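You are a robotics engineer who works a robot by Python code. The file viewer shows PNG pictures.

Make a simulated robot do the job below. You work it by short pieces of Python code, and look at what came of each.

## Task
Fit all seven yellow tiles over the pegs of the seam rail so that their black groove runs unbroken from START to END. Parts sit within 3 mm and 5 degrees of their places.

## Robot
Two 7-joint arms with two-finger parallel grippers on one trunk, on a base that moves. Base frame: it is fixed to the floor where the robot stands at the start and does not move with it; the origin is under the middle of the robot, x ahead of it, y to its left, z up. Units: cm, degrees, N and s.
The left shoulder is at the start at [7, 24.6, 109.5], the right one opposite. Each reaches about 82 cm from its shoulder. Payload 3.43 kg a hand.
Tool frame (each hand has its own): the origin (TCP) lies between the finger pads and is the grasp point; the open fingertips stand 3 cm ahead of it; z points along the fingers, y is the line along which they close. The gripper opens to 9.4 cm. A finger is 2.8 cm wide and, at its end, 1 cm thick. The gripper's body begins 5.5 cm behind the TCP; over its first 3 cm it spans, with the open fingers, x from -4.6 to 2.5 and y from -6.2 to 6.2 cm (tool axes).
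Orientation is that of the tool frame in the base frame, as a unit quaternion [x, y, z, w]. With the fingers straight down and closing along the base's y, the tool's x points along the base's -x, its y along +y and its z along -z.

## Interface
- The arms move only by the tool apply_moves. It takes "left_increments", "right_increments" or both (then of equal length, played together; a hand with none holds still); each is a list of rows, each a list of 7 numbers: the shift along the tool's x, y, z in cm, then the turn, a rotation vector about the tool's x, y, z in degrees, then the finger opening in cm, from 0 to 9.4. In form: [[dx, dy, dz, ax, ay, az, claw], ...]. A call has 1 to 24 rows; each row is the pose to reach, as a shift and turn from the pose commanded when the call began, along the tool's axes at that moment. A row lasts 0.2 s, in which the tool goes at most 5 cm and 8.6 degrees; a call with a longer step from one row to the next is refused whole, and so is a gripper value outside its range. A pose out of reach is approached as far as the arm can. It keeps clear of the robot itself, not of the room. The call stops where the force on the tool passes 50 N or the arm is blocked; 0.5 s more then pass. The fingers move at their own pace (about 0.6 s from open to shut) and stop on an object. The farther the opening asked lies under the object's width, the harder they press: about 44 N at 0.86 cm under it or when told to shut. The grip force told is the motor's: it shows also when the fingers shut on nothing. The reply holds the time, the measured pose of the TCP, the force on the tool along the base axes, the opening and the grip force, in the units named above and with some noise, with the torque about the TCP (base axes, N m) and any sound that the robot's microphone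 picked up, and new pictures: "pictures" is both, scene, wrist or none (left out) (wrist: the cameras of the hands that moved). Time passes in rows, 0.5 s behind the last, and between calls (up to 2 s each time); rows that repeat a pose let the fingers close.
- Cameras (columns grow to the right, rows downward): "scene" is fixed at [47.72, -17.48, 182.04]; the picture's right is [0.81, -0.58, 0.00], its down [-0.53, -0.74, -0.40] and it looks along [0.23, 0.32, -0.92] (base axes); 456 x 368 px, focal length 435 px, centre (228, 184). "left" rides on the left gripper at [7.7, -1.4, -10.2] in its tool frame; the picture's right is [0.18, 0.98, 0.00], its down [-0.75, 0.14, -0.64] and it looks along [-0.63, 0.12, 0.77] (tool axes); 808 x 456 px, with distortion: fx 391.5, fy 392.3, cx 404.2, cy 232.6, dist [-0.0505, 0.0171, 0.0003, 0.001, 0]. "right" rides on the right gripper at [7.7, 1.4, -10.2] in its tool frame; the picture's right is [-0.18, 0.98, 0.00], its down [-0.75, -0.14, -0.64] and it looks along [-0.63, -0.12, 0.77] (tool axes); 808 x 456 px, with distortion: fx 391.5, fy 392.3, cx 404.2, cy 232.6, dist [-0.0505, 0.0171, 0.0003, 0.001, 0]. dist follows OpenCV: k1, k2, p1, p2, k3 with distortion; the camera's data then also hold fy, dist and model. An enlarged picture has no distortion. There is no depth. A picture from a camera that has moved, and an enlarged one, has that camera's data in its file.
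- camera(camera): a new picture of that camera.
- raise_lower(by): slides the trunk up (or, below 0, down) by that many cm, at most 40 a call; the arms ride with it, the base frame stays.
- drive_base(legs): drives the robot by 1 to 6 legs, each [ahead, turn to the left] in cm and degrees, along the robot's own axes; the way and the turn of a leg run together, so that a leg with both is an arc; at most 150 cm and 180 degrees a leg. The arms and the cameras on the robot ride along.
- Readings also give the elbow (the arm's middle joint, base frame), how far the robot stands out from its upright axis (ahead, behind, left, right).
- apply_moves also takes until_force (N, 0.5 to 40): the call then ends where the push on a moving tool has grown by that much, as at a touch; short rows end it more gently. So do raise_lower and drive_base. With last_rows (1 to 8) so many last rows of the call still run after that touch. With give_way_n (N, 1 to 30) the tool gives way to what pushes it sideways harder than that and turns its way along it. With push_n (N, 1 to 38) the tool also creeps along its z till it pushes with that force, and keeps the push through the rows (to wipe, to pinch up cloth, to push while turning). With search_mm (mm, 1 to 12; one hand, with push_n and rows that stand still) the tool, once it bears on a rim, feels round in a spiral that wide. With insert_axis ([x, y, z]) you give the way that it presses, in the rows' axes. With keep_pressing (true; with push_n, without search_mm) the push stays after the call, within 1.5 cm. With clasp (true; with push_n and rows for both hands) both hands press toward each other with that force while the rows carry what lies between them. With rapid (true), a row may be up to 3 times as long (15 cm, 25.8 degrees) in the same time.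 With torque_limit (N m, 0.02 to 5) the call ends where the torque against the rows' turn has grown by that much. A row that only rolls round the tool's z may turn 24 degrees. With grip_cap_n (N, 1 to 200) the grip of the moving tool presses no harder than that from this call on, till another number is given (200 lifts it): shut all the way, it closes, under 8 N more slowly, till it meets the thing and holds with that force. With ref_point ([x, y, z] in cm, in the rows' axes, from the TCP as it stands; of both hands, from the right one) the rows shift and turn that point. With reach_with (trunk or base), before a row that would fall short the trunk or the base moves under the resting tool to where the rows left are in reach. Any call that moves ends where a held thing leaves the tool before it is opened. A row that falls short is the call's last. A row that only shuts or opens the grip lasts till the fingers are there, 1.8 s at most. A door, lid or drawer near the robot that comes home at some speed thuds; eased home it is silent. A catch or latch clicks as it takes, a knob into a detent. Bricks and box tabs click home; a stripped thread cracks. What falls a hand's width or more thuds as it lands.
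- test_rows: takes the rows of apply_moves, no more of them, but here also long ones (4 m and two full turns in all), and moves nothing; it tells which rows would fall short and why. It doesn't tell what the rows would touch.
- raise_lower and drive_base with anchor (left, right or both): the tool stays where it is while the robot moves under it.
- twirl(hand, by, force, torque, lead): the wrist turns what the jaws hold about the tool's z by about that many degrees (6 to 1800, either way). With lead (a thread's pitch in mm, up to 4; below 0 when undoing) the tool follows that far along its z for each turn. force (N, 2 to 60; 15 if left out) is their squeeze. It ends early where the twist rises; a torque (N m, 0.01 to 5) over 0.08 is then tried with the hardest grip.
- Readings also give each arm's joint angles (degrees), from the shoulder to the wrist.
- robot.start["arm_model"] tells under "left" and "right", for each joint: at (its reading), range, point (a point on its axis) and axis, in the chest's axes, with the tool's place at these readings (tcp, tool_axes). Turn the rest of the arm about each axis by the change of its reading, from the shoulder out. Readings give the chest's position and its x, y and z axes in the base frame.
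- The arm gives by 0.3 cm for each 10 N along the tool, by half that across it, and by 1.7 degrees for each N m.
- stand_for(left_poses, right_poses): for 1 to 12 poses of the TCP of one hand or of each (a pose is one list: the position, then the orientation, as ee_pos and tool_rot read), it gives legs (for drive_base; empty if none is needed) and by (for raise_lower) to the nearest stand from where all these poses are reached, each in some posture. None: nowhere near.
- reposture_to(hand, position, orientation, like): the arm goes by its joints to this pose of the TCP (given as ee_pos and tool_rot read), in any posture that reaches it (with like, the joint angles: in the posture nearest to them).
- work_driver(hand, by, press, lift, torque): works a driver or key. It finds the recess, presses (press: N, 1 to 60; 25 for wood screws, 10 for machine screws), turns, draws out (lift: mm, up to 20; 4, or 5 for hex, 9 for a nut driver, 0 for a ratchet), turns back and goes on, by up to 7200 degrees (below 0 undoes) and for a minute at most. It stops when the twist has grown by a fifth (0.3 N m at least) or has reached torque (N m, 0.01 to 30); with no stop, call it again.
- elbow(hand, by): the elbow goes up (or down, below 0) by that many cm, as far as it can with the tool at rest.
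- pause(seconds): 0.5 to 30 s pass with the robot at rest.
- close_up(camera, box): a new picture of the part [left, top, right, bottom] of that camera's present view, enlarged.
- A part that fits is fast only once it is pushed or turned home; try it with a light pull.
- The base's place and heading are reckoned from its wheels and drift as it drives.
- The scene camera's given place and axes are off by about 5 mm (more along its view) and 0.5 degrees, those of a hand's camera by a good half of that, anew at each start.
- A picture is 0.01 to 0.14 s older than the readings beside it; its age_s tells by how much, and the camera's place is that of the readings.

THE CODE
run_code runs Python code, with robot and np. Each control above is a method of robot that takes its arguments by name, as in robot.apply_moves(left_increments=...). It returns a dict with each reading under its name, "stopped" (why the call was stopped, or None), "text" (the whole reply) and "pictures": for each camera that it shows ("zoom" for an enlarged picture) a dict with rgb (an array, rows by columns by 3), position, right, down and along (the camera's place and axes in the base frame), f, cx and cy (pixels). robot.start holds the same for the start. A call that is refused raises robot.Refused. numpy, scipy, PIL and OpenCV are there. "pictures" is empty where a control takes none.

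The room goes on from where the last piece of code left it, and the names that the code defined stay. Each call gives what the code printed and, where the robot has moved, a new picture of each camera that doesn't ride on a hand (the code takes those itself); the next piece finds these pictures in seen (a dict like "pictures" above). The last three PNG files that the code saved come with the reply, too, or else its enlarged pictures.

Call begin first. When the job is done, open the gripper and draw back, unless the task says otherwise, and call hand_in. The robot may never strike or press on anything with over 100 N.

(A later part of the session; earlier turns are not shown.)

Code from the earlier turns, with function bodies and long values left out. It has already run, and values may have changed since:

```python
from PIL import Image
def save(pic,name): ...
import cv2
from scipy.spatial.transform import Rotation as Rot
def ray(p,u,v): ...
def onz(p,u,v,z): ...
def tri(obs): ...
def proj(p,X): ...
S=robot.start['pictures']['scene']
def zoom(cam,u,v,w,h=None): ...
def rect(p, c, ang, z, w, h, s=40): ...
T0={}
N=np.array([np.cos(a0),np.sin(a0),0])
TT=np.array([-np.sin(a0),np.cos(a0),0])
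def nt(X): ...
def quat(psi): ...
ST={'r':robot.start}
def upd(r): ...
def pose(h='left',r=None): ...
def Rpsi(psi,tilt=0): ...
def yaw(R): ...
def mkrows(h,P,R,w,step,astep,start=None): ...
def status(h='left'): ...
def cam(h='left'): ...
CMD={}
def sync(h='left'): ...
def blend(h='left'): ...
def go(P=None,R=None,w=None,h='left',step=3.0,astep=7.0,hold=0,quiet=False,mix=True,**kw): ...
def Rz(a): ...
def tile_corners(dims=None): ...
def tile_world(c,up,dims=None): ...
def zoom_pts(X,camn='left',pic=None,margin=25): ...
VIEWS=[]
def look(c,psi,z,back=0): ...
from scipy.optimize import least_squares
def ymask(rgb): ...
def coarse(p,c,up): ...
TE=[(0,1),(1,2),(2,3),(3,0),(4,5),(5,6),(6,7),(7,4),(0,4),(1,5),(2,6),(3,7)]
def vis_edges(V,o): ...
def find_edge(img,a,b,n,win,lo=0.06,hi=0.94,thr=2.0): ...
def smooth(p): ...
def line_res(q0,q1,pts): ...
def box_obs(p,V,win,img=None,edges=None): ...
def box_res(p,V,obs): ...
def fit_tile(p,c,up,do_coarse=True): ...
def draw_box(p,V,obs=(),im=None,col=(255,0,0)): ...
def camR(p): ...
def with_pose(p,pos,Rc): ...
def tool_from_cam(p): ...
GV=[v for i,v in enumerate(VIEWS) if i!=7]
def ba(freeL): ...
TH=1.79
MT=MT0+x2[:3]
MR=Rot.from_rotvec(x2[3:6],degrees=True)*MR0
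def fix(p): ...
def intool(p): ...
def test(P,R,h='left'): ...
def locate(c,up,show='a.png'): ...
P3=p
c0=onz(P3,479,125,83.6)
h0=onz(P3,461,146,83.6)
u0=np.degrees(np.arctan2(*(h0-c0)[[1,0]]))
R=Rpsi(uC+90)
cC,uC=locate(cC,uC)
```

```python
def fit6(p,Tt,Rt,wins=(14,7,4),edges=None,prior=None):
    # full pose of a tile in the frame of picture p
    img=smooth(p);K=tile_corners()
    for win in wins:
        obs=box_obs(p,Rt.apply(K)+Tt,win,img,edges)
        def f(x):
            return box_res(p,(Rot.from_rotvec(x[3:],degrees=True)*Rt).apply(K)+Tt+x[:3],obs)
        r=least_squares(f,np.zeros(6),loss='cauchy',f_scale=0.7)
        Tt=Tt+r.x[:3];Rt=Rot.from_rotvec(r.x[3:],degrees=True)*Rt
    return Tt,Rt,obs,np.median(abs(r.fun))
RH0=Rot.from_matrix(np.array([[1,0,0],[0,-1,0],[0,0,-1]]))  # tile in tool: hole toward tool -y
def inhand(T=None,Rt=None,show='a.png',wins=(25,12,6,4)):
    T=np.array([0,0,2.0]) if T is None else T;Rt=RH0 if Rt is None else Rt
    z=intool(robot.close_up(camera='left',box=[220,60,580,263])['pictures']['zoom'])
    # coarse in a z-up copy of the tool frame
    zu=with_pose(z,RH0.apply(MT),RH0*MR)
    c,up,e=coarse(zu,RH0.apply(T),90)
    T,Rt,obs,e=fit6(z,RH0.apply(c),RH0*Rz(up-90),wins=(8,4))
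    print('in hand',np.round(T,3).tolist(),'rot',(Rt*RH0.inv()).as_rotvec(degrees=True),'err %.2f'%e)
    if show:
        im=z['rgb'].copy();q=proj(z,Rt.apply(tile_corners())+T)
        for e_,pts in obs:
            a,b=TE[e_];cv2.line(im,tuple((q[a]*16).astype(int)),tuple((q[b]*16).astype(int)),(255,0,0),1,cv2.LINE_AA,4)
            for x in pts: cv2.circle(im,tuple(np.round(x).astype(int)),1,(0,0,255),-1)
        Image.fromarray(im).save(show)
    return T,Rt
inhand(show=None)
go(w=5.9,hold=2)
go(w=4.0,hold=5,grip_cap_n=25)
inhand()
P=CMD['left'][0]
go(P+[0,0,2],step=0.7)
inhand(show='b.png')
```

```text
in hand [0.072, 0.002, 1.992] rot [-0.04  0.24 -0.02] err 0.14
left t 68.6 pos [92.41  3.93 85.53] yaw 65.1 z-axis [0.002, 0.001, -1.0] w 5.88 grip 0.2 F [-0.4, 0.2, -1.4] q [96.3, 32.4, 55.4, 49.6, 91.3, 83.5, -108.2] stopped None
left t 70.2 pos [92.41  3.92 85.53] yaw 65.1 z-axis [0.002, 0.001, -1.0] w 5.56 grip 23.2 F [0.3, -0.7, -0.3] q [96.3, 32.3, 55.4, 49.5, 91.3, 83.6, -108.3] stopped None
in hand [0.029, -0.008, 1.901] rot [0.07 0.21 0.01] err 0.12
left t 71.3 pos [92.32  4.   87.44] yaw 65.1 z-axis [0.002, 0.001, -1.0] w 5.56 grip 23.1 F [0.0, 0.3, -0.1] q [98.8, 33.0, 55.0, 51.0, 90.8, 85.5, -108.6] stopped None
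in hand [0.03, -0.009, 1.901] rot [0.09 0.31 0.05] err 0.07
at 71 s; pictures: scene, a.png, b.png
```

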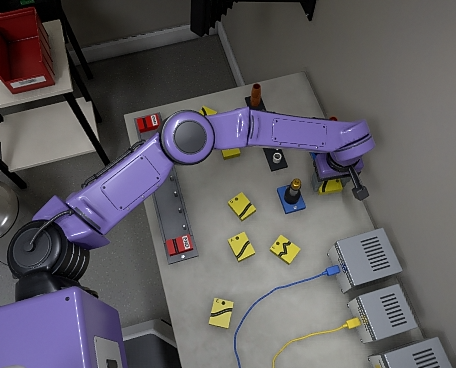

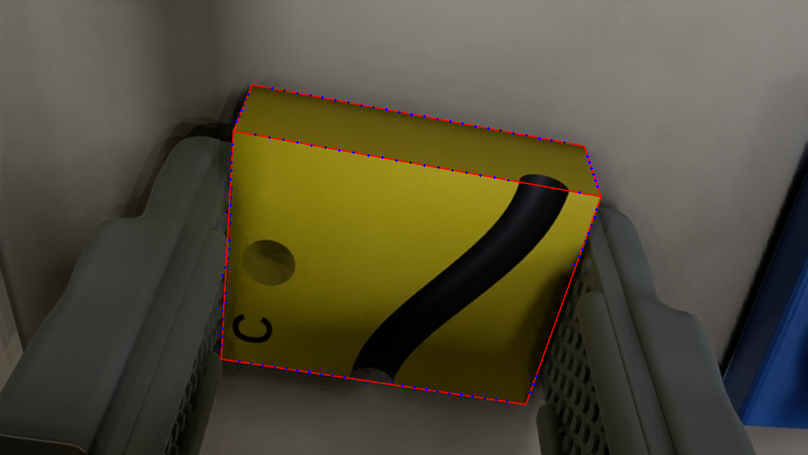

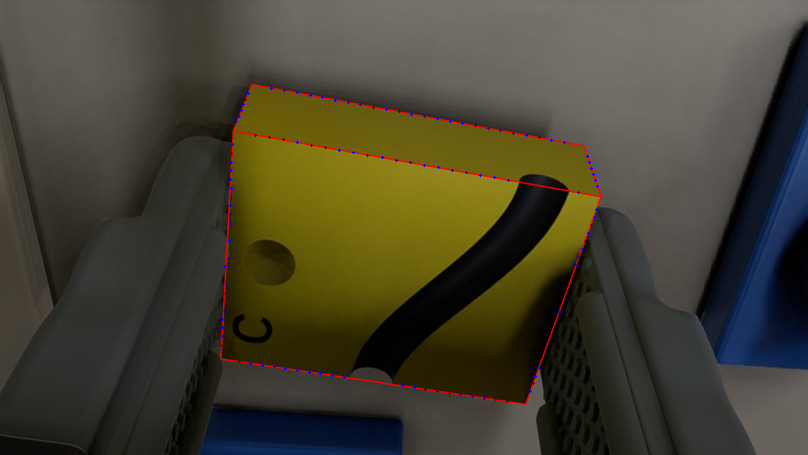

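```python
P=CMD['left'][0]
go([P[0],P[1],96],step=1.5,until_force=8)
go([P[0]-2,P[1]-2,104],step=2)
go([72,5,104],Rpsi(70.6))
r=upd(robot.drive_base(legs=[[-9,0]]));upd(robot.pause(seconds=0.7));sync();sync('right');print(ST['r']['text'])
def XY(n,t,z): return N*n+TT*t+np.array([0,0,z])
go(XY(48.5,30,98),Rpsi(70.6),hold=2)
p=fix(cam());save(p,'a.png')
```

```text
left t 75.2 pos [92.39  3.81 95.95] yaw 65.1 z-axis [0.002, 0.001, -1.0] w 5.56 grip 22.7 F [-0.3, -0.1, -0.8] q [108.5, 33.8, 53.5, 53.1, 89.3, 95.3, -112.4] stopped None
left t 76.8 pos [ 90.37   1.66 104.13] yaw 65.2 z-axis [0.003, 0.002, -1.0] w 5.56 grip 23.0 F [0.4, 1.4, 0.2] q [117.8, 32.6, 52.7, 56.5, 88.0, 104.3, -112.9] stopped None
left t 78.7 pos [ 71.83   5.19 103.87] yaw 70.6 z-axis [0.002, -0.003, -1.0] w 5.56 grip 23.2 F [-0.5, 0.1, -0.5] q [140.2, 63.1, 48.9, 113.8, 77.8, 104.9, -80.7] stopped None
t: 80.9
left_ee_pos: [63.47, 8.12, 103.97]
left_tool_rot: [-0.578, 0.816, -0.003, 0.0]
left_contact_force: [-0.9, 0.1, -0.2]
left_mean force: [0.09, -0.04, -0.29]
left_wrist_torque: [-0.02, 0.01, -0.01]
left_width: 5.56
left_finger_force: 23.2
left_joint angles: [140.2, 63.1, 48.8, 113.8, 77.8, 104.9, -80.7]
left_elbow: [45.11, 35.91, 123.53]
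right_ee_pos: [33.18, -37.19, 119.98]
right_tool_rot: [0.174, 0.985, 0.002, 0.002]
right_contact_force: [0.7, -0.1, 0.7]
right_mean force: [-0.15, 0.28, 0.14]
right_wrist_torque: [0.05, -0.01, 0.02]
right_width: 9.39
right_finger_force: 0.1
right_joint angles: [169.7, 62.2, 54.0, 122.6, 88.9, 131.9, -172.4]
right_elbow: [6.05, -54.21, 128.23]
trunk travel left (down, up): [-71.3, 12.7]
robot x, y, heading: [11.63, -4.01, -19.1]
stands out: [50.0, 27.2, 57.2, 56.7]
chest position: [11.39, -4.16, 113.13]
chest axes: [[0.9429, -0.333, -0.0004], [0.333, 0.9429, 0.0], [0.0003, -0.0001, 1.0]]
left t 82.4 pos [55.9  12.35 97.69] yaw 70.6 z-axis [0.0, 0.0, -1.0] w 5.56 grip 23.6 F [-1.1, 0.1, -0.8] q [146.3, 83.8, 39.7, 134.3, 62.1, 110.2, -77.5] stopped None
at 82 s; pictures: scene, a.png
```

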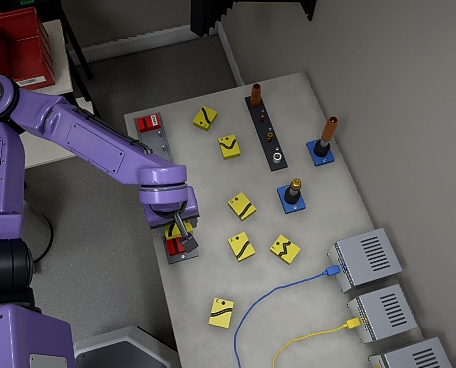

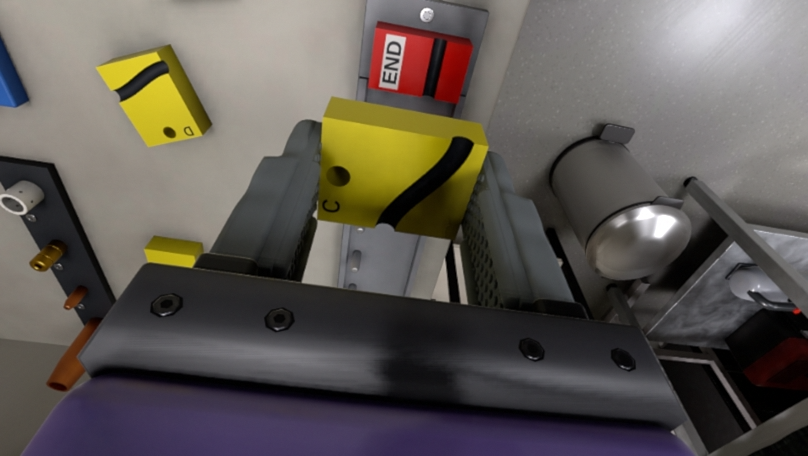

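```python
go(XY(58.5,43,92),Rpsi(70.6),hold=1)
save(cam(),'a.png')
go(XY(58.5,43,86.6),step=1.2,until_force=4)
r=go(XY(58.5,43,84.9),step=0.12,until_force=3)
print(r['text'][:400])
inhand(show='b.png')
```

```text
left t 84.3 pos [69.45 21.11 92.19] yaw 70.6 z-axis [0.001, -0.002, -1.0] w 5.56 grip 23.1 F [0.2, 0.6, 0.2] q [135.5, 76.6, 35.4, 103.6, 69.0, 93.5, -96.4] stopped None
left t 87.0 pos [69.32 21.1  86.59] yaw 70.6 z-axis [-0.002, -0.001, -1.0] w 5.56 grip 23.0 F [0.4, 0.8, -0.3] q [127.3, 74.8, 34.8, 102.3, 71.6, 82.6, -91.6] stopped None
left t 90.2 pos [69.49 21.12 85.49] yaw 70.6 z-axis [-0.002, -0.001, -1.0] w 5.56 grip 23.4 F [1.1, 0.5, -0.1] q [125.4, 74.0, 34.8, 101.4, 72.4, 80.2, -90.9] stopped stopped in row 14 (left hand): the force on the tool changed by as much as was asked; the commanded pose now lies on the row's line, as far along as the tool got
t: 90.2
left_ee_pos: [69.49, 21.12, 85.49]
left_tool_rot: [-0.578, 0.816, 0.0, -0.001]
left_contact_force: [1.1, 0.5, -0.1]
left_wrist_torque: [0.04, -0.04, -0.01]
left_width: 5.56
left_finger_force: 23.4
left_joint angles: [125.4, 74.0, 34.8, 101.4, 72.4, 80.2, -90.9]
left_elbow: [43.99, 39.18, 116.82]
right_ee_pos: [33.15, -37.18, 119.99]
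right_tool_rot: [0.173, 0.985, 0.003, 0.002]
right_contac
in hand [0.022, -0.005, 1.912] rot [0.08 0.19 0.06] err 0.09
at 90 s; pictures: scene, a.png, b.png
```

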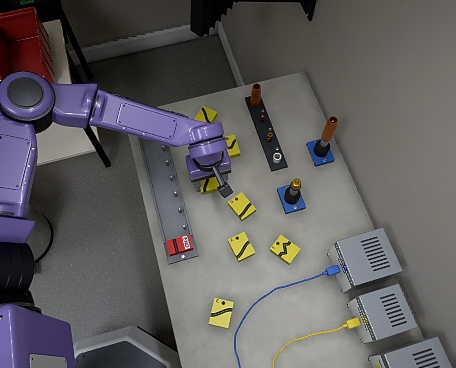

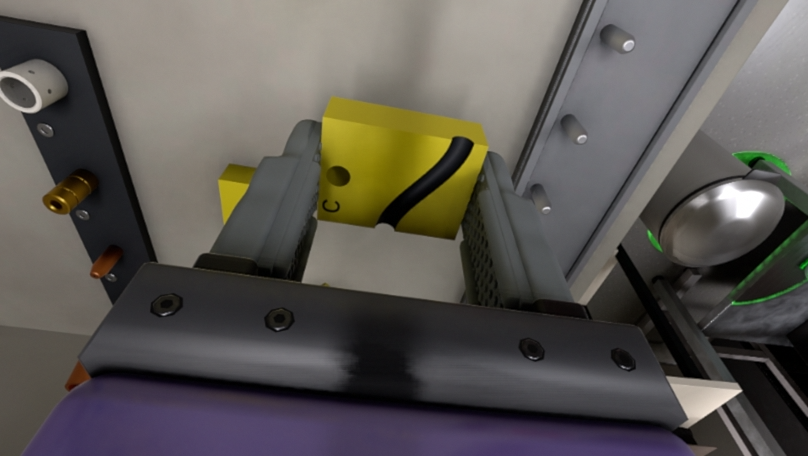

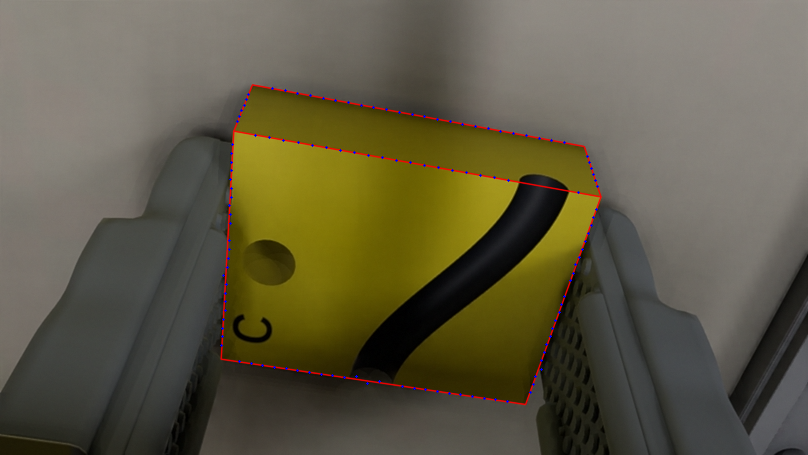

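```python
go(w=7.4,hold=3)
inhand(show=None)
P=CMD['left'][0];go(P+[0,0,8],Rpsi(70.6),step=1.5)
RV=[]
def grab(boxes=()):
    p=fix(cam());d=dict(full=p,cmd=tuple(CMD['left'][:2]),meas=pose(),z=[fix(robot.close_up(camera='left',box=b)['pictures']['zoom']) for b in boxes]);return d
BX=[[220,0,620,226],[220,100,620,326]]
for n,t,z,psi in [(48,32,91,70.6),(48,45,91,70.6),(48,58,91,70.6)]:
    go(XY(n,t,z),Rpsi(psi),w=9.4,hold=2,quiet=True);RV.append(grab(BX))
Image.fromarray(np.vstack([np.hstack([v['full']['rgb'][:455],v['z'][0]['rgb'][:455]]) for v in RV])).save('a.png')
```

```text
left t 91.4 pos [69.5  21.12 85.48] yaw 70.6 z-axis [-0.002, -0.001, -1.0] w 7.37 grip 0.0 F [-0.4, -0.1, 0.4] q [125.3, 74.0, 34.8, 101.4, 72.5, 80.2, -90.9] stopped None
in hand [0.037, -0.004, 1.882] rot [0.07 0.17 0.06] err 0.16
left t 93.2 pos [69.39 21.03 93.34] yaw 70.6 z-axis [0.002, 0.001, -1.0] w 7.37 grip 0.0 F [-0.3, 0.0, 0.7] q [137.9, 76.6, 34.9, 103.9, 68.8, 95.7, -97.3] stopped None
at 98 s; pictures: scene, a.png
```

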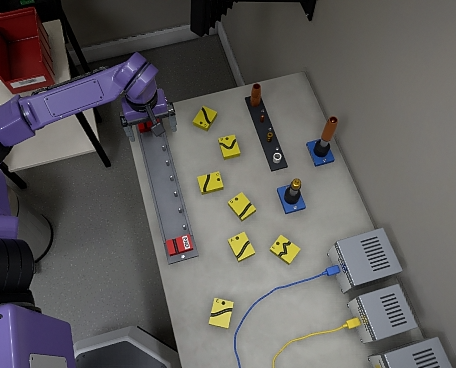

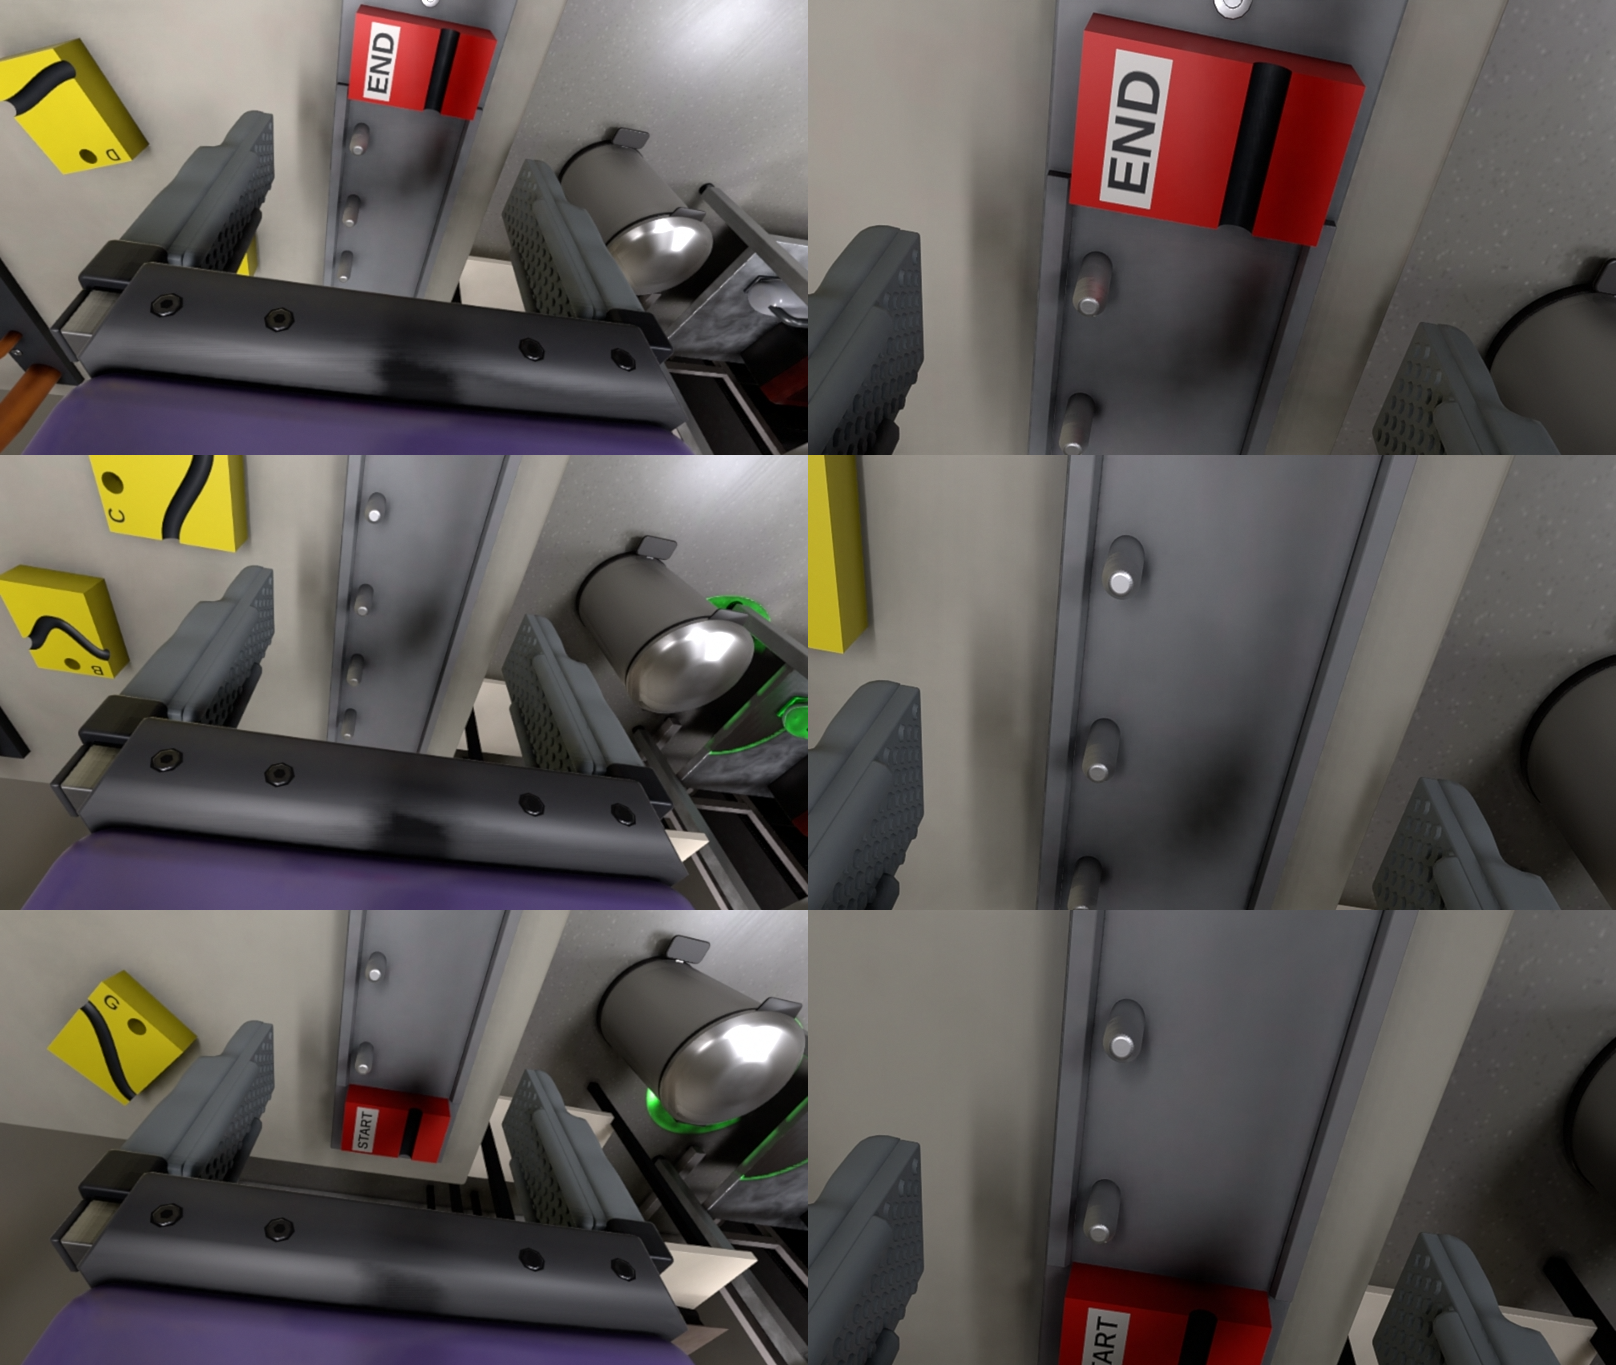

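```python
for n,t,z,psi in [(52,60,91,160.6),(52,46,91,160.6),(52,32,91,160.6)]:
    go(XY(n,t,z+2),Rpsi(psi),quiet=True)
    go(XY(n,t,z),Rpsi(psi),hold=2,quiet=True);RV.append(grab([[270,120,520,261]]))
status()
Image.fromarray(np.vstack([np.hstack([v['full']['rgb'][:455],v['z'][0]['rgb'][:455]]) for v in RV[3:]])).save('a.png')
```

```text
left t 107.0 pos [59.54 12.92 90.93] yaw 160.7 z-axis [0.003, -0.005, -1.0] w 9.39 grip 0.1 F [-0.4, -0.8, 1.0] q [141.8, 76.2, 29.0, 126.6, 66.3, 89.9, 17.5] stopped None
at 107 s; pictures: scene, a.png
```

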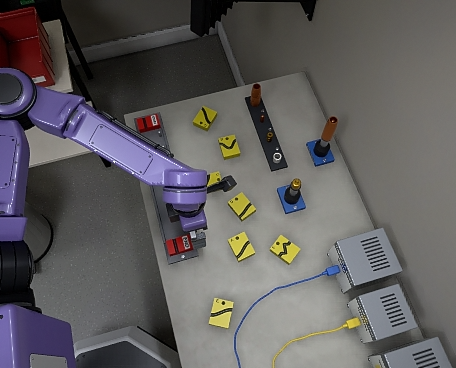

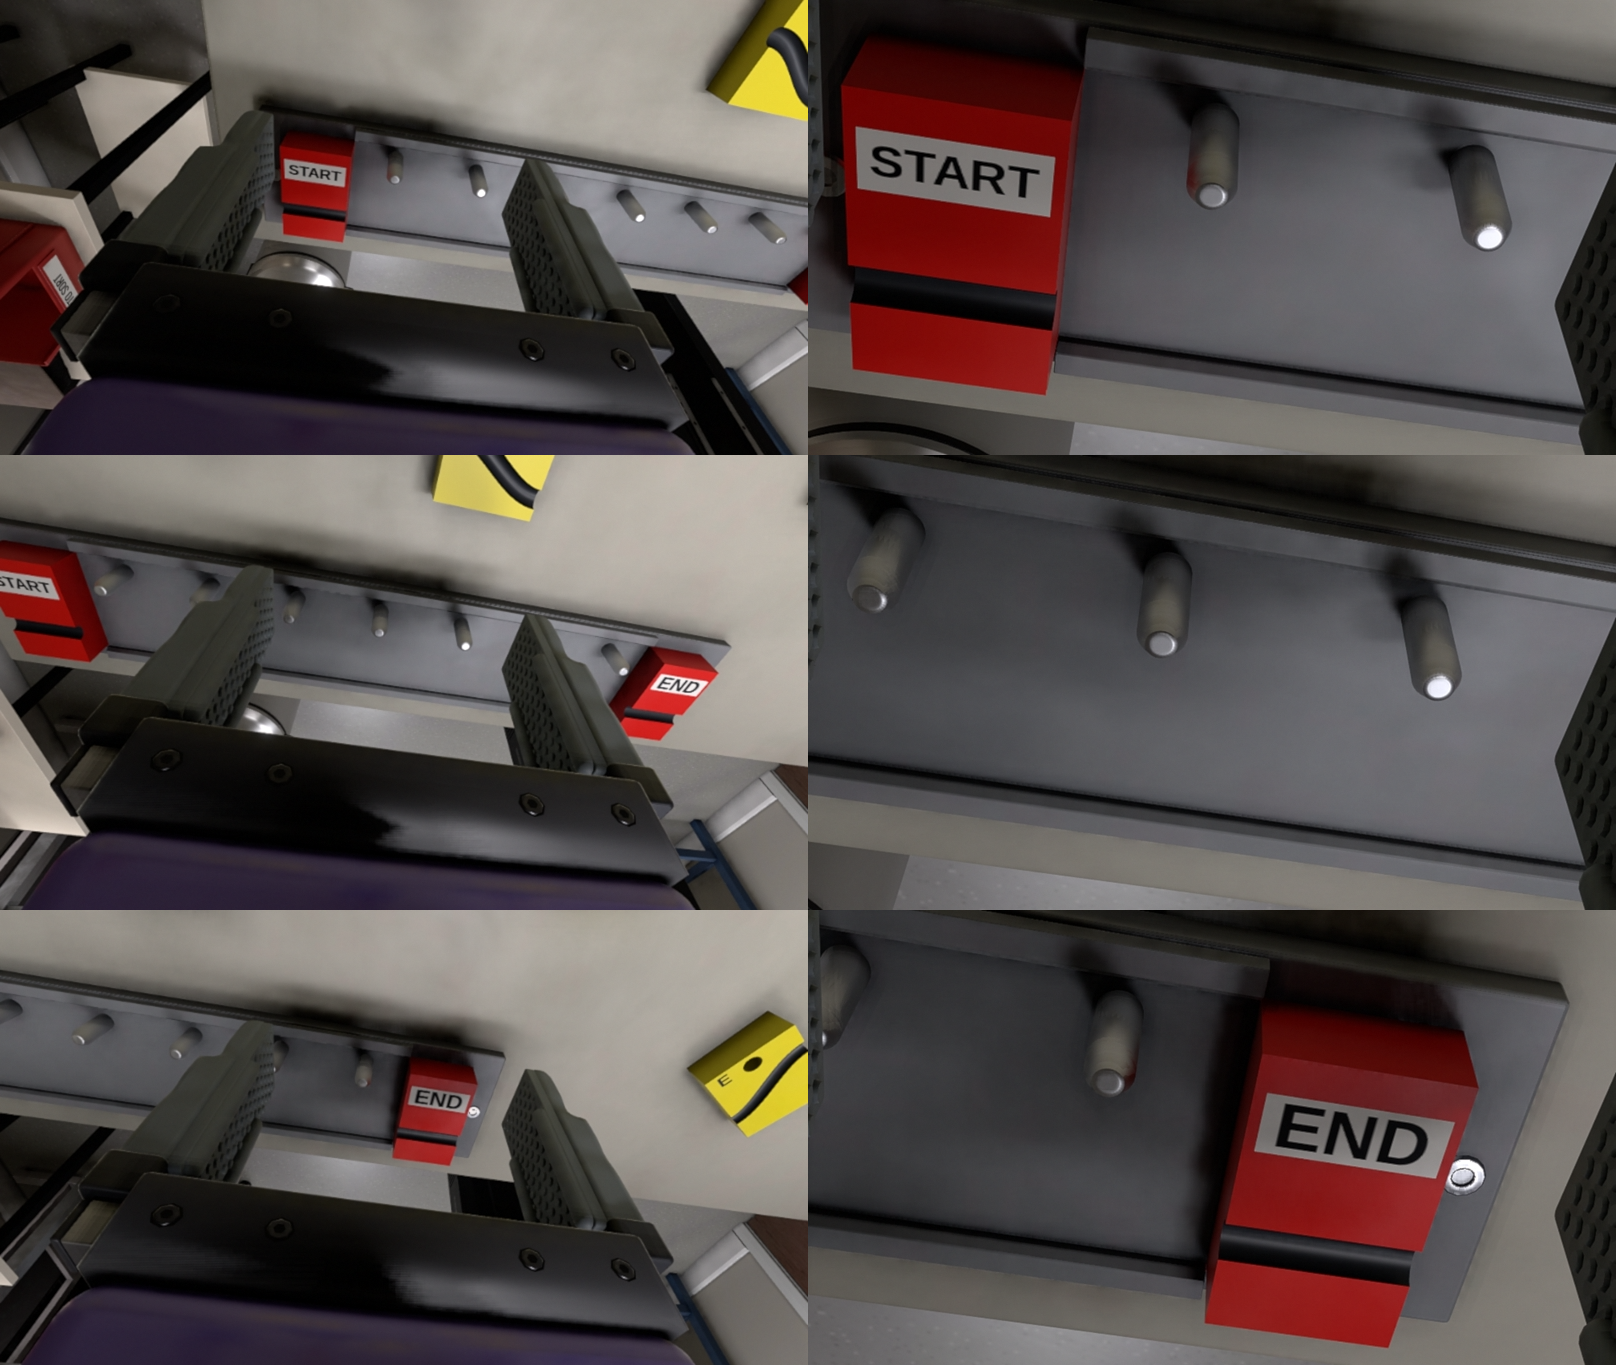

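```python
names=['pitch','pegy','pegh','bx','bw','bl','bh','wi','wo','wh','wx']
m0=dict(pitch=4.39,pegy=2.13,pegh=1.6,bx=15.45,bw=3.45,bl=5.6,bh=1.8,wi=2.9,wo=3.4,wh=0.4,wx=15.4)
def mp(m,k):
    if k[0]=='p': return [(int(k[1])-4)*m['pitch'],m['pegy'],m['pegh']]
    s=1 if k[1]=='E' else -1;sy=1 if k[2]=='f' else -1
    if k[0]=='b': return [s*(m['bx']+(m['bw'] if k[3]=='o' else 0)),sy*m['bl']/2,m['bh'] if k[4]=='t' else 0]
    if k[0]=='w': return [s*m['wx'],sy*(m['wo'] if k[3]=='o' else m['wi']),m['wh'] if k[4]=='t' else 0]
MO={0:dict(bEfit=(1070,203),bEnit=(1316,246),bEnot=(1364,85),bEfot=(1085,28),bEfob=(1092,13),bEnob=(1355,66),p7=(1089,305),wEfot=(1048,175),wEfob=(1049,170)),
1:dict(p5=(1121,582),p4=(1098,772)),
2:dict(p2=(1122,1046),p1=(1099,1233),bSfit=(1062,1297),bSnit=(1271,1328),bSfib=(1072,1263)),
3:dict(bSfot=(842,84),bSfit=(1072,121),bSnit=(1046,395),bSnot=(853,367),bSfob=(870,35),p1=(1212,196),p2=(1489,237),wSfot=(1088,38),wSfit=(1085,68),wSfob=(1090,27),wSnit=(1057,355),wSnot=(1055,372),wSnib=(1058,337)),
4:dict(p3=(870,598),p4=(1161,644),p5=(1438,687)),
5:dict(p7=(1109,1082),bEfit=(1250,1054),bEfot=(1477,1087),bEnot=(1389,1347),bEnit=(1205,1322),bEfib=(1264,1003),bEfob=(1463,1032))}
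def f(x,ret=False):
    m={k:m0[k]+x[4+i] for i,k in enumerate(names)};O=XY(47.7,46.5,82.2)+x[:3];Rr=Rz(-109.4+x[3]);out=[x[4:15]/1.0];e_all={}
    for i,ob in MO.items():
        p=RV[i]['z'][0];d=x[15+6*i:21+6*i]
        p=with_pose(p,p['position']+d[:3],Rot.from_rotvec(d[3:],degrees=True)*camR(p))
        X=Rr.apply([mp(m,k) for k in ob])+O;e=proj(p,X)-(np.array(list(ob.values()))-[808,455*(i%3)])
        out+=[e.ravel()/1.0,d[:3]/0.1,d[3:]/0.2];e_all[i]=np.round(e,1).tolist()
    if ret: return m,O,-109.4+x[3],e_all
    return np.concatenate(out)
r=least_squares(f,np.zeros(15+36),loss='soft_l1');m,RO,RA,e=f(r.x,True)
print({k:round(v,3) for k,v in m.items()},RO,nt(RO),RA);print(e);print(r.x[15:].reshape(-1,6))
print(np.round(np.sqrt(np.diag(np.linalg.inv(r.jac.T@r.jac)))[:15],3).tolist())
```

```text
{'pitch': np.float64(4.409), 'pegy': np.float64(2.094), 'pegh': np.float64(2.044), 'bx': np.float64(15.466), 'bw': np.float64(3.402), 'bl': np.float64(5.588), 'bh': np.float64(1.704), 'wi': np.float64(2.964), 'wo': np.float64(3.483), 'wh': np.float64(0.326), 'wx': np.float64(15.446)} [60.22 28.1  82.63] [47.47 46.51 82.63] -108.79368720911862
{0: [[-0.3, -0.8], [-0.2, -0.2], [1.0, 0.8], [-0.4, 1.4], [1.3, -0.7], [-3.6, -1.1], [0.7, 0.3], [-0.8, 0.1], [0.2, 0.2]], 1: [[0.1, -0.1], [0.0, -0.1]], 2: [[-0.2, 0.1], [-0.2, 0.2], [2.3, -0.1], [-0.2, -0.1], [-0.2, -0.2]], 3: [[0.1, 0.3], [0.4, -0.3], [0.4, -0.8], [-0.1, 0.9], [-0.1, -2.0], [-0.3, -1.4], [0.1, 0.3], [-0.2, -0.1], [-0.2, -0.0], [0.1, 1.6], [-0.4, -2.7], [-0.4, 0.9], [0.8, 4.4]], 4: [[-0.1, 0.1], [0.1, -0.2], [-0.0, 0.1]], 5: [[-0.5, 0.1], [11.8, -0.3], [0.3, 0.5], [-0.3, -0.4], [0.3, 0.2], [-2.9, -2.2], [0.0, 1.5]]}
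[[ 0.05  0.04 -0.02 -0.03 -0.09  0.03]
 [-0.16 -0.04 -0.03 -0.05  0.12  0.02]
 [-0.02  0.02 -0.04 -0.03  0.03  0.08]
 [ 0.05 -0.03  0.03  0.03  0.08  0.03]
 [-0.01  0.01  0.02  0.02  0.02 -0.  ]
 [ 0.02 -0.01  0.04 -0.01 -0.03 -0.16]]
[0.063, 0.058, 0.1, 0.108, 0.018, 0.022, 0.042, 0.062, 0.02, 0.03, 0.032, 0.026, 0.021, 0.04, 0.063]
at 107 s; pictures: none, as the robot has not moved
```

```python
def plane_img(p,O,Rr,half,s):
    n=int(2*half*s)+1;g=(np.arange(n)-(n-1)/2)/s;xx,yy=np.meshgrid(g,-g)
    X=O+Rr.apply(np.stack([xx.ravel(),yy.ravel(),0*xx.ravel()],1));q=proj(p,X).reshape(n,n,2).astype(np.float32)
    return cv2.remap(p['rgb'],q[...,0],q[...,1],cv2.INTER_CUBIC)
def find_circle(im,s,r0,r1,search,sign=0):
    g=cv2.GaussianBlur(np.log(im.astype(np.float32).mean(2)+15),(0,0),0.012*s);n=g.shape[0];c=(n-1)/2
    gx=cv2.Sobel(g,cv2.CV_32F,1,0)/8*s;gy=cv2.Sobel(g,cv2.CV_32F,0,1)/8*s
    mg=np.hypot(gx,gy);k=1/(mg+2.0);gx*=k;gy*=k
    best=None;K=int(r1*s)+4;yy,xx=np.mgrid[-K:K+1,-K:K+1];rr=np.hypot(xx,yy)+1e-6
    for r in np.arange(r0,r1+1e-6,0.01):
        w=np.exp(-0.5*((rr-r*s)/1.0)**2);w/=w.sum()
        sc=cv2.filter2D(gx,-1,(w*xx/rr).astype(np.float32))+cv2.filter2D(gy,-1,(w*yy/rr).astype(np.float32))
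        sc=abs(sc) if sign==0 else sign*sc
        Y,X=np.mgrid[:n,:n];sc[np.hypot(X-c,Y-c)>search*s]=0
        j,i=np.unravel_index(sc.argmax(),sc.shape)
        if best is None or sc[j,i]>best[0]:
            a=lambda l,m_,r_:0.5*(l-r_)/(l-2*m_+r_-1e-9)
            best=(float(sc[j,i]),(i+a(*sc[j,i-1:i+2])-c)/s,-(j+a(*sc[j-1:j+2,i])-c)/s,r)
    return best
def mark(im,s,b):
    im=im.copy();c=(im.shape[0]-1)/2
    cv2.circle(im,(int((c+b[1]*s)*16),int((c-b[2]*s)*16)),int(b[3]*s*16),(255,0,0),1,cv2.LINE_AA,4);return im
ims=[]
for v in GV[:7]:
    c,up,_,_=fit_tile(fix(v['z']),*v['fit']);Rt=Rz(up-90)
    im=plane_img(fix(v['z']),c+Rt.apply([0,2.1,0]),Rt,0.8,120);b=find_circle(im,120,0.38,0.48,0.2,1);print(np.round(b,3).tolist());ims.append(mark(im,120,b))
RR=Rz(RA);ims2=[]
for i,k in [(0,7),(1,5),(1,4),(2,1),(3,2),(4,3),(5,7)]:
    im=plane_img(RV[i]['z'][0],RO+RR.apply(mp(m,'p%d'%k)),RR,0.8,120);b=find_circle(im,120,0.17,0.25,0.45,-1);print(k,np.round(b,3).tolist());ims2.append(mark(im,120,b))
Image.fromarray(np.vstack([np.hstack(ims),np.hstack(ims2)])).save('a.png')
```

```text
[0.897, 0.0, 0.024, 0.43]
[0.882, 0.002, 0.025, 0.43]
[0.836, -0.005, 0.028, 0.43]
[0.893, -0.004, 0.017, 0.43]
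[0.905, -0.007, 0.018, 0.43]
[0.912, 0.001, 0.018, 0.43]
[0.903, -0.002, 0.02, 0.42]
7 [0.771, 0.028, -0.043, 0.22]
5 [0.85, -0.125, 0.177, 0.22]
4 [0.777, -0.131, 0.171, 0.23]
1 [0.764, 0.004, 0.037, 0.23]
2 [0.865, -0.029, -0.008, 0.21]
3 [0.656, 0.042, 0.025, 0.2]
7 [0.753, 0.048, -0.028, 0.2]
at 107 s; pictures: a.png
```

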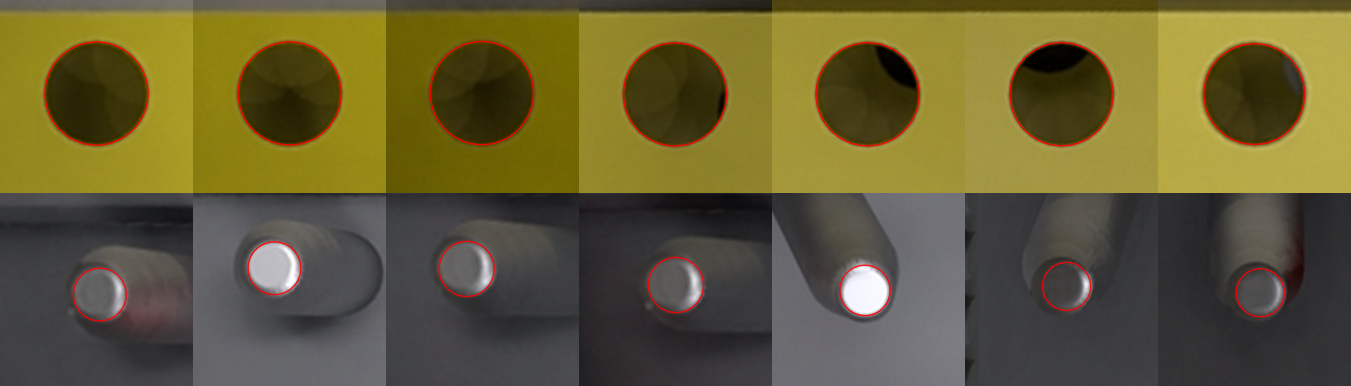

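```python
HOLE=np.array([0,2.12,0])
TP={n:(T0[n][0]+[0.15,0.85,0],T0[n][1]+0.6) for n in 'EBGAFD'}
TP['C']=(XY(58.5,43,83.6),-19.4)
def turn_go(P,psi,**kw):
    # psi is kept within 30..330 so that the wrist never turns the wrong way round
    p0,R0,_=CMD['left'];y0=yaw(R0);n=max(1,int(np.ceil(abs(psi-y0)/120)))
    for i in range(1,n+1): r=go(p0+(np.array(P)-p0)*i/n,Rpsi(y0+(psi-y0)*i/n),**dict(kw,quiet=(i<n) or kw.get('quiet',False)))
    return r
def approach(n):
    c,up=TP[n];P=CMD['left'][0]
    if P[2]<94.5: go([P[0],P[1],95],step=2,quiet=True)
    turn_go([c[0],c[1],95],(up+90)%360,w=7.6,hold=1,quiet=True)
    c,up=locate(c,up,None);TP[n]=(c,up)
    go([c[0],c[1],88.2],Rpsi(up+90),step=1.5,hold=2)
    save(cam(),'b.png')
    c2,up2=locate(c,up);TP[n]=(c2,up2)
    return np.linalg.norm(c2-c)<0.6 and abs(up2-up)<2
def rel_tile(c,up):
    # tile pose relative to the hand, carried to the commanded frame
    z=zoom_pts(tile_world(c,up));P,R=tool_from_cam(z);c,up,obs,e=fit_tile(fix(z),c,up)
    p0,R0,_=CMD['left'];return p0+R0.apply(R.inv().apply(c-P)),up+((yaw(R0)-yaw(R)+180)%360-180)
HELD={}
def grasp(n):
    c,up=rel_tile(*TP[n])
    r=go([c[0],c[1],c[2]+2.0],Rpsi(up+90),step=0.5,until_force=5,hold=1,quiet=True)
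    if r['stopped']: return False
    T,Rt=inhand(show=None)
    if abs(T[0])>0.3 or abs(T[1])>0.3 or abs(T[2]-2)>0.2: print('off');return False
    go(w=5.9,hold=2,quiet=True);go(w=4.0,hold=5,grip_cap_n=25,quiet=True)
    P=CMD['left'][0];go(P+[0,0,2],step=0.7,quiet=True);go(P+[0,0,7],step=2)
    HELD['T'],HELD['R']=inhand(show='c.png');return 5.3<ST['r']['left_width']<5.8
if approach('D'): print(grasp('D'))
```

```text
tile [72.33 11.64 83.5 ] up 92.33 err 0.18
left t 111.6 pos [72.33 11.78 88.38] yaw 182.1 z-axis [0.0, 0.0, -1.0] w 7.57 grip 0.0 F [-0.4, 0.4, -0.6] q [120.2, 55.8, 40.7, 95.0, 83.8, 77.9, 28.2] stopped None
tile [72.31 11.61 83.47] up 92.38 err 0.24
in hand [-0.014, -0.043, 1.831] rot [0.11 0.14 0.26] err 0.08
left t 119.0 pos [72.39 11.66 92.26] yaw 182.6 z-axis [0.0, -0.002, -1.0] w 5.56 grip 21.4 F [0.1, -0.4, 0.8] q [125.6, 56.4, 40.7, 96.1, 83.8, 83.6, 26.4] stopped None
in hand [-0.066, -0.009, 1.791] rot [0.01 0.13 0.16] err 0.12
True
at 119 s; pictures: scene, b.png, a.png, c.png
```

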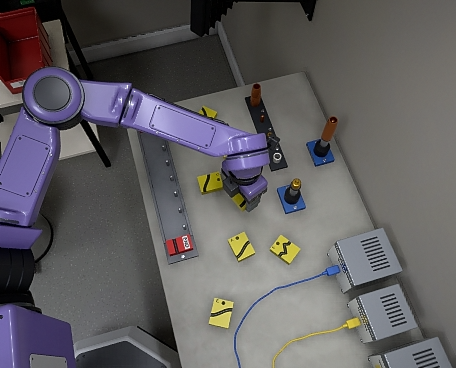

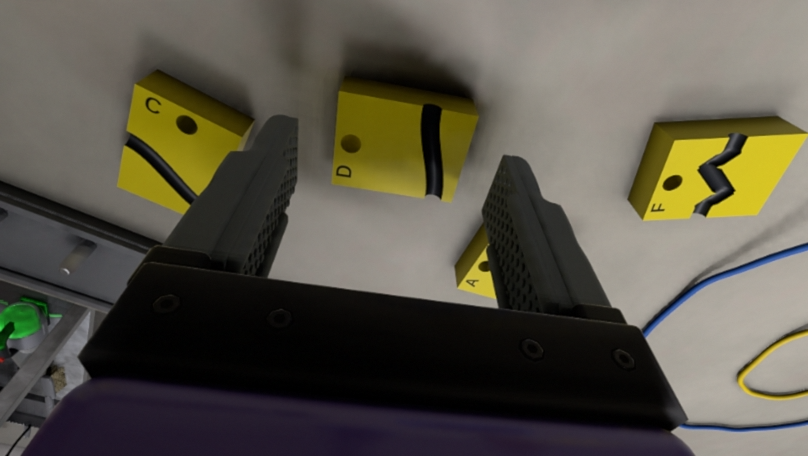

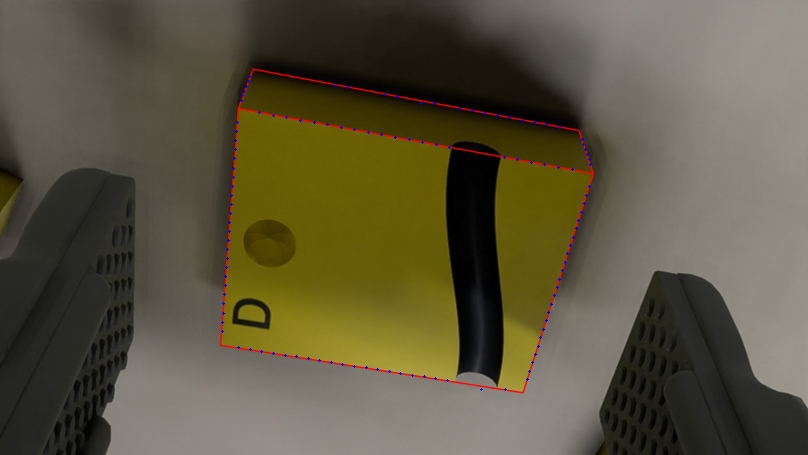

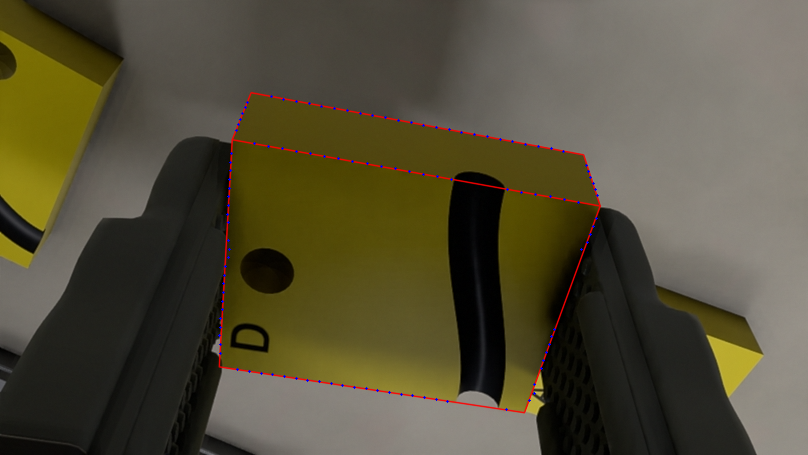

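```python
RAIL={'O':RO.copy(),'R':Rz(RA)}
m['pegy']=2.11
def slot_pose(k,h,O=None,Rr=None,dx=0):
    # TCP pose that has the held tile's bottom h above the rail floor in slot k
    O=RAIL['O'] if O is None else O;Rr=RAIL['R'] if Rr is None else Rr
    R=Rr*HELD['R'].inv()
    hole=O+Rr.apply([(k-4)*m['pitch']+dx,m['pegy'],h+TH])
    return hole-R.apply(HELD['T']+HELD['R'].apply(HOLE)),R
FULL=intool(cam())
def free_mask():
    M=np.zeros((456,808),np.uint8)
    cv2.fillPoly(M,[np.array([(150,2),(680,2),(680,140),(520,145),(480,145),(478,190),(460,245),(460,293),(308,273),(322,215),(324,112),(280,112),(150,140)])],1)
    q=proj(FULL,HELD['R'].apply(tile_corners())+HELD['T']);H=np.zeros_like(M);cv2.fillConvexPoly(H,cv2.convexHull(np.round(q).astype(np.int32)),1)
    M[cv2.dilate(H,np.ones((5,5),np.uint8))>0]=0;return M
def isfree(M,X):
    q=np.round(proj(FULL,X)).astype(int);ok=(q[:,0]>=0)&(q[:,0]<808)&(q[:,1]>=0)&(q[:,1]<456)
    return ok&(M[np.clip(q[:,1],0,455),np.clip(q[:,0],0,807)]>0)
def block_edges(s):
    B=lambda k:np.array(mp(m,'b'+s+k))
    return [(B('fit'),B('nit')),(B('fot'),B('not')),(B('fit'),B('fot')),(B('nit'),B('not'))]
def see_rail(k,show='a.png',guess=None,search=0.45):
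    p0,R0,_=CMD['left']
    O,Rr=guess or (R0.inv().apply(RAIL['O']-p0),R0.inv()*RAIL['R'])
    Rprior=Rr;M=free_mask();tips=[];thumbs=[]
    ring=np.array([[0.27*np.cos(a),0.27*np.sin(a),0] for a in np.linspace(0,6.28,9)])
    for j in range(1,8):
        X=O+Rr.apply(mp(m,'p%d'%j))
        if not isfree(M,X+Rr.apply(ring)).all(): continue
        z=intool(zoom_pts(X[None],pic=FULL));im=plane_img(z,X,Rr,0.8,120);b=find_circle(im,120,0.19,0.24,search,-1)
        thumbs.append(mark(im,120,b))
        if b[0]>0.5: tips.append((j,z,proj(z,X+Rr.apply([b[1],b[2],0]))[0],b))
    blocks=[]
    for s,kk in (('E',7),('S',1)):
        if abs(k-kk)>0: continue
        z=intool(robot.close_up(camera='left',box=[270,0,540,152] if s=='E' else [290,190,490,303])['pictures']['zoom']);blocks.append((s,z,smooth(z)))
    def solve(O,Rr,eobs):
        ctr=O+Rr.apply([(k-4)*m['pitch'],0,2])
        def un(x):
            dR=Rot.from_rotvec(x[3:],degrees=True);return ctr+dR.apply(O-ctr)+x[:3],dR*Rr
        def f(x):
            O2,R2=un(x);out=[x[:3]/1.0,(R2*Rprior.inv()).as_rotvec(degrees=True)/[0.2,0.2,0.5]]
            for j,z,uv,b in tips: out.append((proj(z,O2+R2.apply(mp(m,'p%d'%j)))[0]-uv)/(z['f']*0.001))
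            for z,a,b,pts in eobs:
                q=proj(z,O2+R2.apply([a,b]));out.append(line_res(q[0],q[1],pts)/(z['f']*0.003))
            return np.concatenate(out)
        r=least_squares(f,np.zeros(6),loss='soft_l1');return un(r.x)+(r.fun,)
    O,Rr,res=solve(O,Rr,[]);eobs=[]
    for win in ((22,8,4) if blocks else ()):
        eobs=[]
        for s,z,img in blocks:
            for a,b in block_edges(s):
                ts=np.linspace(0.04,0.96,30);ok=isfree(M,O+Rr.apply(a+ts[:,None]*(b-a)))
                if ok.sum()<5: continue
                q=proj(z,O+Rr.apply([a+ts[ok][0]*(b-a),a+ts[ok][-1]*(b-a)]));pts=find_edge(img,q[0],q[1],int(ok.sum()),win,0,1)
                if len(pts)>3: eobs.append((z,a,b,pts))
        O,Rr,res=solve(O,Rr,eobs)
    # held tile in the rail frame
    hole=Rr.inv().apply(HELD['T']+HELD['R'].apply(HOLE-[0,0,TH])-O)-[(k-4)*m['pitch'],m['pegy'],0]
    rot=(Rr.inv()*HELD['R']).as_rotvec(degrees=True)
    print('pegs',[(j,round(b[0],2)) for j,_,_,b in tips],'edges',len(eobs),'res',np.round(res[6:6+2*len(tips)],1),'| hole-peg',np.round(hole,3).tolist(),'rot',rot)
    if show:
        z=intool(robot.close_up(camera='left',box=[130,0,670,305])['pictures']['zoom']);im=z['rgb'].copy()
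        def ln(a,b,col=(0,255,0)):
            q=proj(z,O+Rr.apply([a,b]));cv2.line(im,tuple((q[0]*16).astype(int)),tuple((q[1]*16).astype(int)),col,1,cv2.LINE_AA,4)
        for s,_,_ in blocks:
            for a,b in block_edges(s): ln(a,b)
        x0=(k-4)*m['pitch']
        for y in (m['wo'],-m['wo']): ln([x0+2.5,y,m['wh']],[x0+6,y,m['wh']])
        for j in range(max(1,k-1),min(7,k+1)+1):
            q=proj(z,O+Rr.apply(mp(m,'p%d'%j)))[0];cv2.circle(im,tuple(np.round(q).astype(int)),2,(255,0,0),-1)
        for i,t in enumerate(thumbs[:2]): im[i*193:(i+1)*193,:193]=t
        Image.fromarray(im).save(show)
    return O,Rr,hole,rot
P,R=slot_pose(7,m['pegh']+1.0);print(P,yaw(R))
turn_go(P+[0,0,3.5],yaw(R),quiet=True)
go(P,R,step=1.2,hold=2)
HELD['T'],HELD['R']=inhand(show='b.png')
o=see_rail(7)
```

```text
[55.92 15.52 89.26] 71.3670381678811
left t 124.1 pos [55.78 15.52 89.26] yaw 71.6 z-axis [-0.001, 0.002, -1.0] w 5.56 grip 21.1 F [0.2, -0.3, 0.1] q [149.7, 94.6, 20.7, 134.1, 47.9, 103.9, -79.2] stopped None
in hand [-0.06, -0.009, 1.78] rot [0.1  0.23 0.22] err 0.07
pegs [] edges 4 res [] | hole-peg [0.039, 0.038, 2.891] rot [ 0.08 -0.09  0.09]
at 124 s; pictures: scene, b.png, a.png
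```

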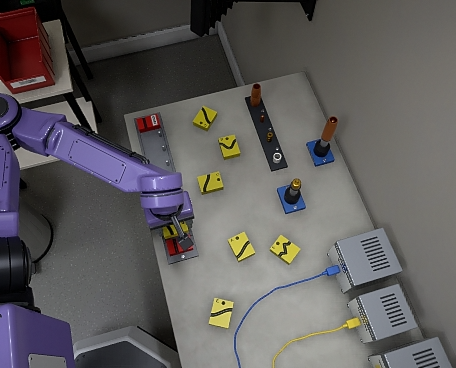

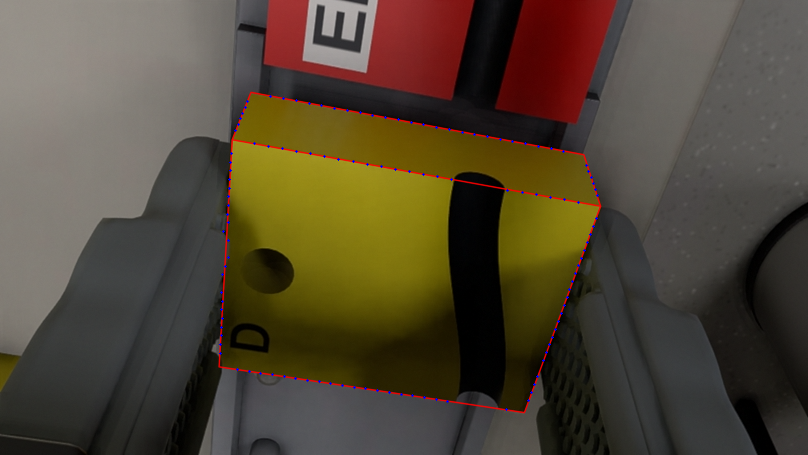

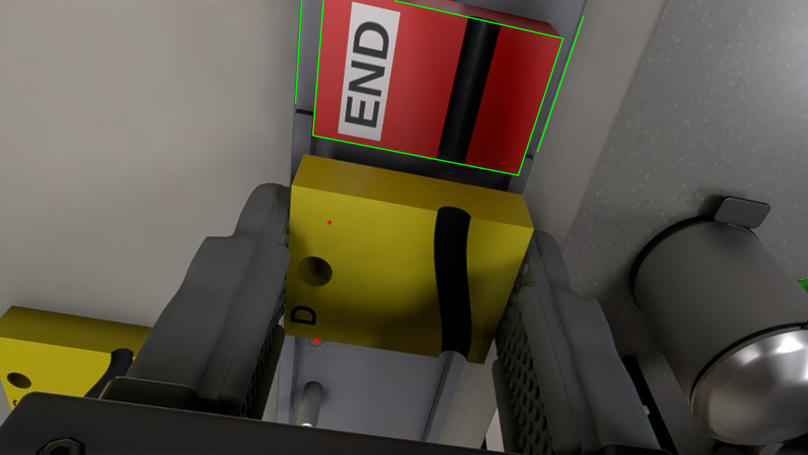

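```python
def servo(k,h,o,dx=0,**kw):
    O,Rr=o[:2];Pt,Rt=slot_pose(k,h,O,Rr,dx);p0,R0,_=CMD['left']
    kw.setdefault('step',0.4);kw.setdefault('hold',2)
    r=go(p0+R0.apply(Pt),R0*Rt,mix=False,quiet=True,**kw)
    p1,R1,_=CMD['left']
    return r,(R1.inv().apply(p0+R0.apply(O)-p1),R1.inv()*R0*Rr)
r,g=servo(7,m['pegh']+0.3,o);o=see_rail(7,guess=g)
r,g=servo(7,m['pegh']+0.25,o);o=see_rail(7,guess=g)
status()
```

```text
pegs [(6, 0.64)] edges 4 res [-0.1 -0.3] | hole-peg [0.034, 0.077, 2.373] rot [-0.01 -0.02 -0.39]
pegs [(6, 0.65)] edges 4 res [-0.3  0.5] | hole-peg [-0.019, -0.008, 2.329] rot [0.04 0.18 0.04]
left t 125.7 pos [55.87 15.56 88.58] yaw 71.4 z-axis [0.004, 0.008, -1.0] w 5.56 grip 21.6 F [0.4, -1.0, -0.5] q [149.3, 94.3, 20.0, 134.2, 47.2, 102.8, -78.3] stopped None
at 126 s; pictures: scene, a.png
```

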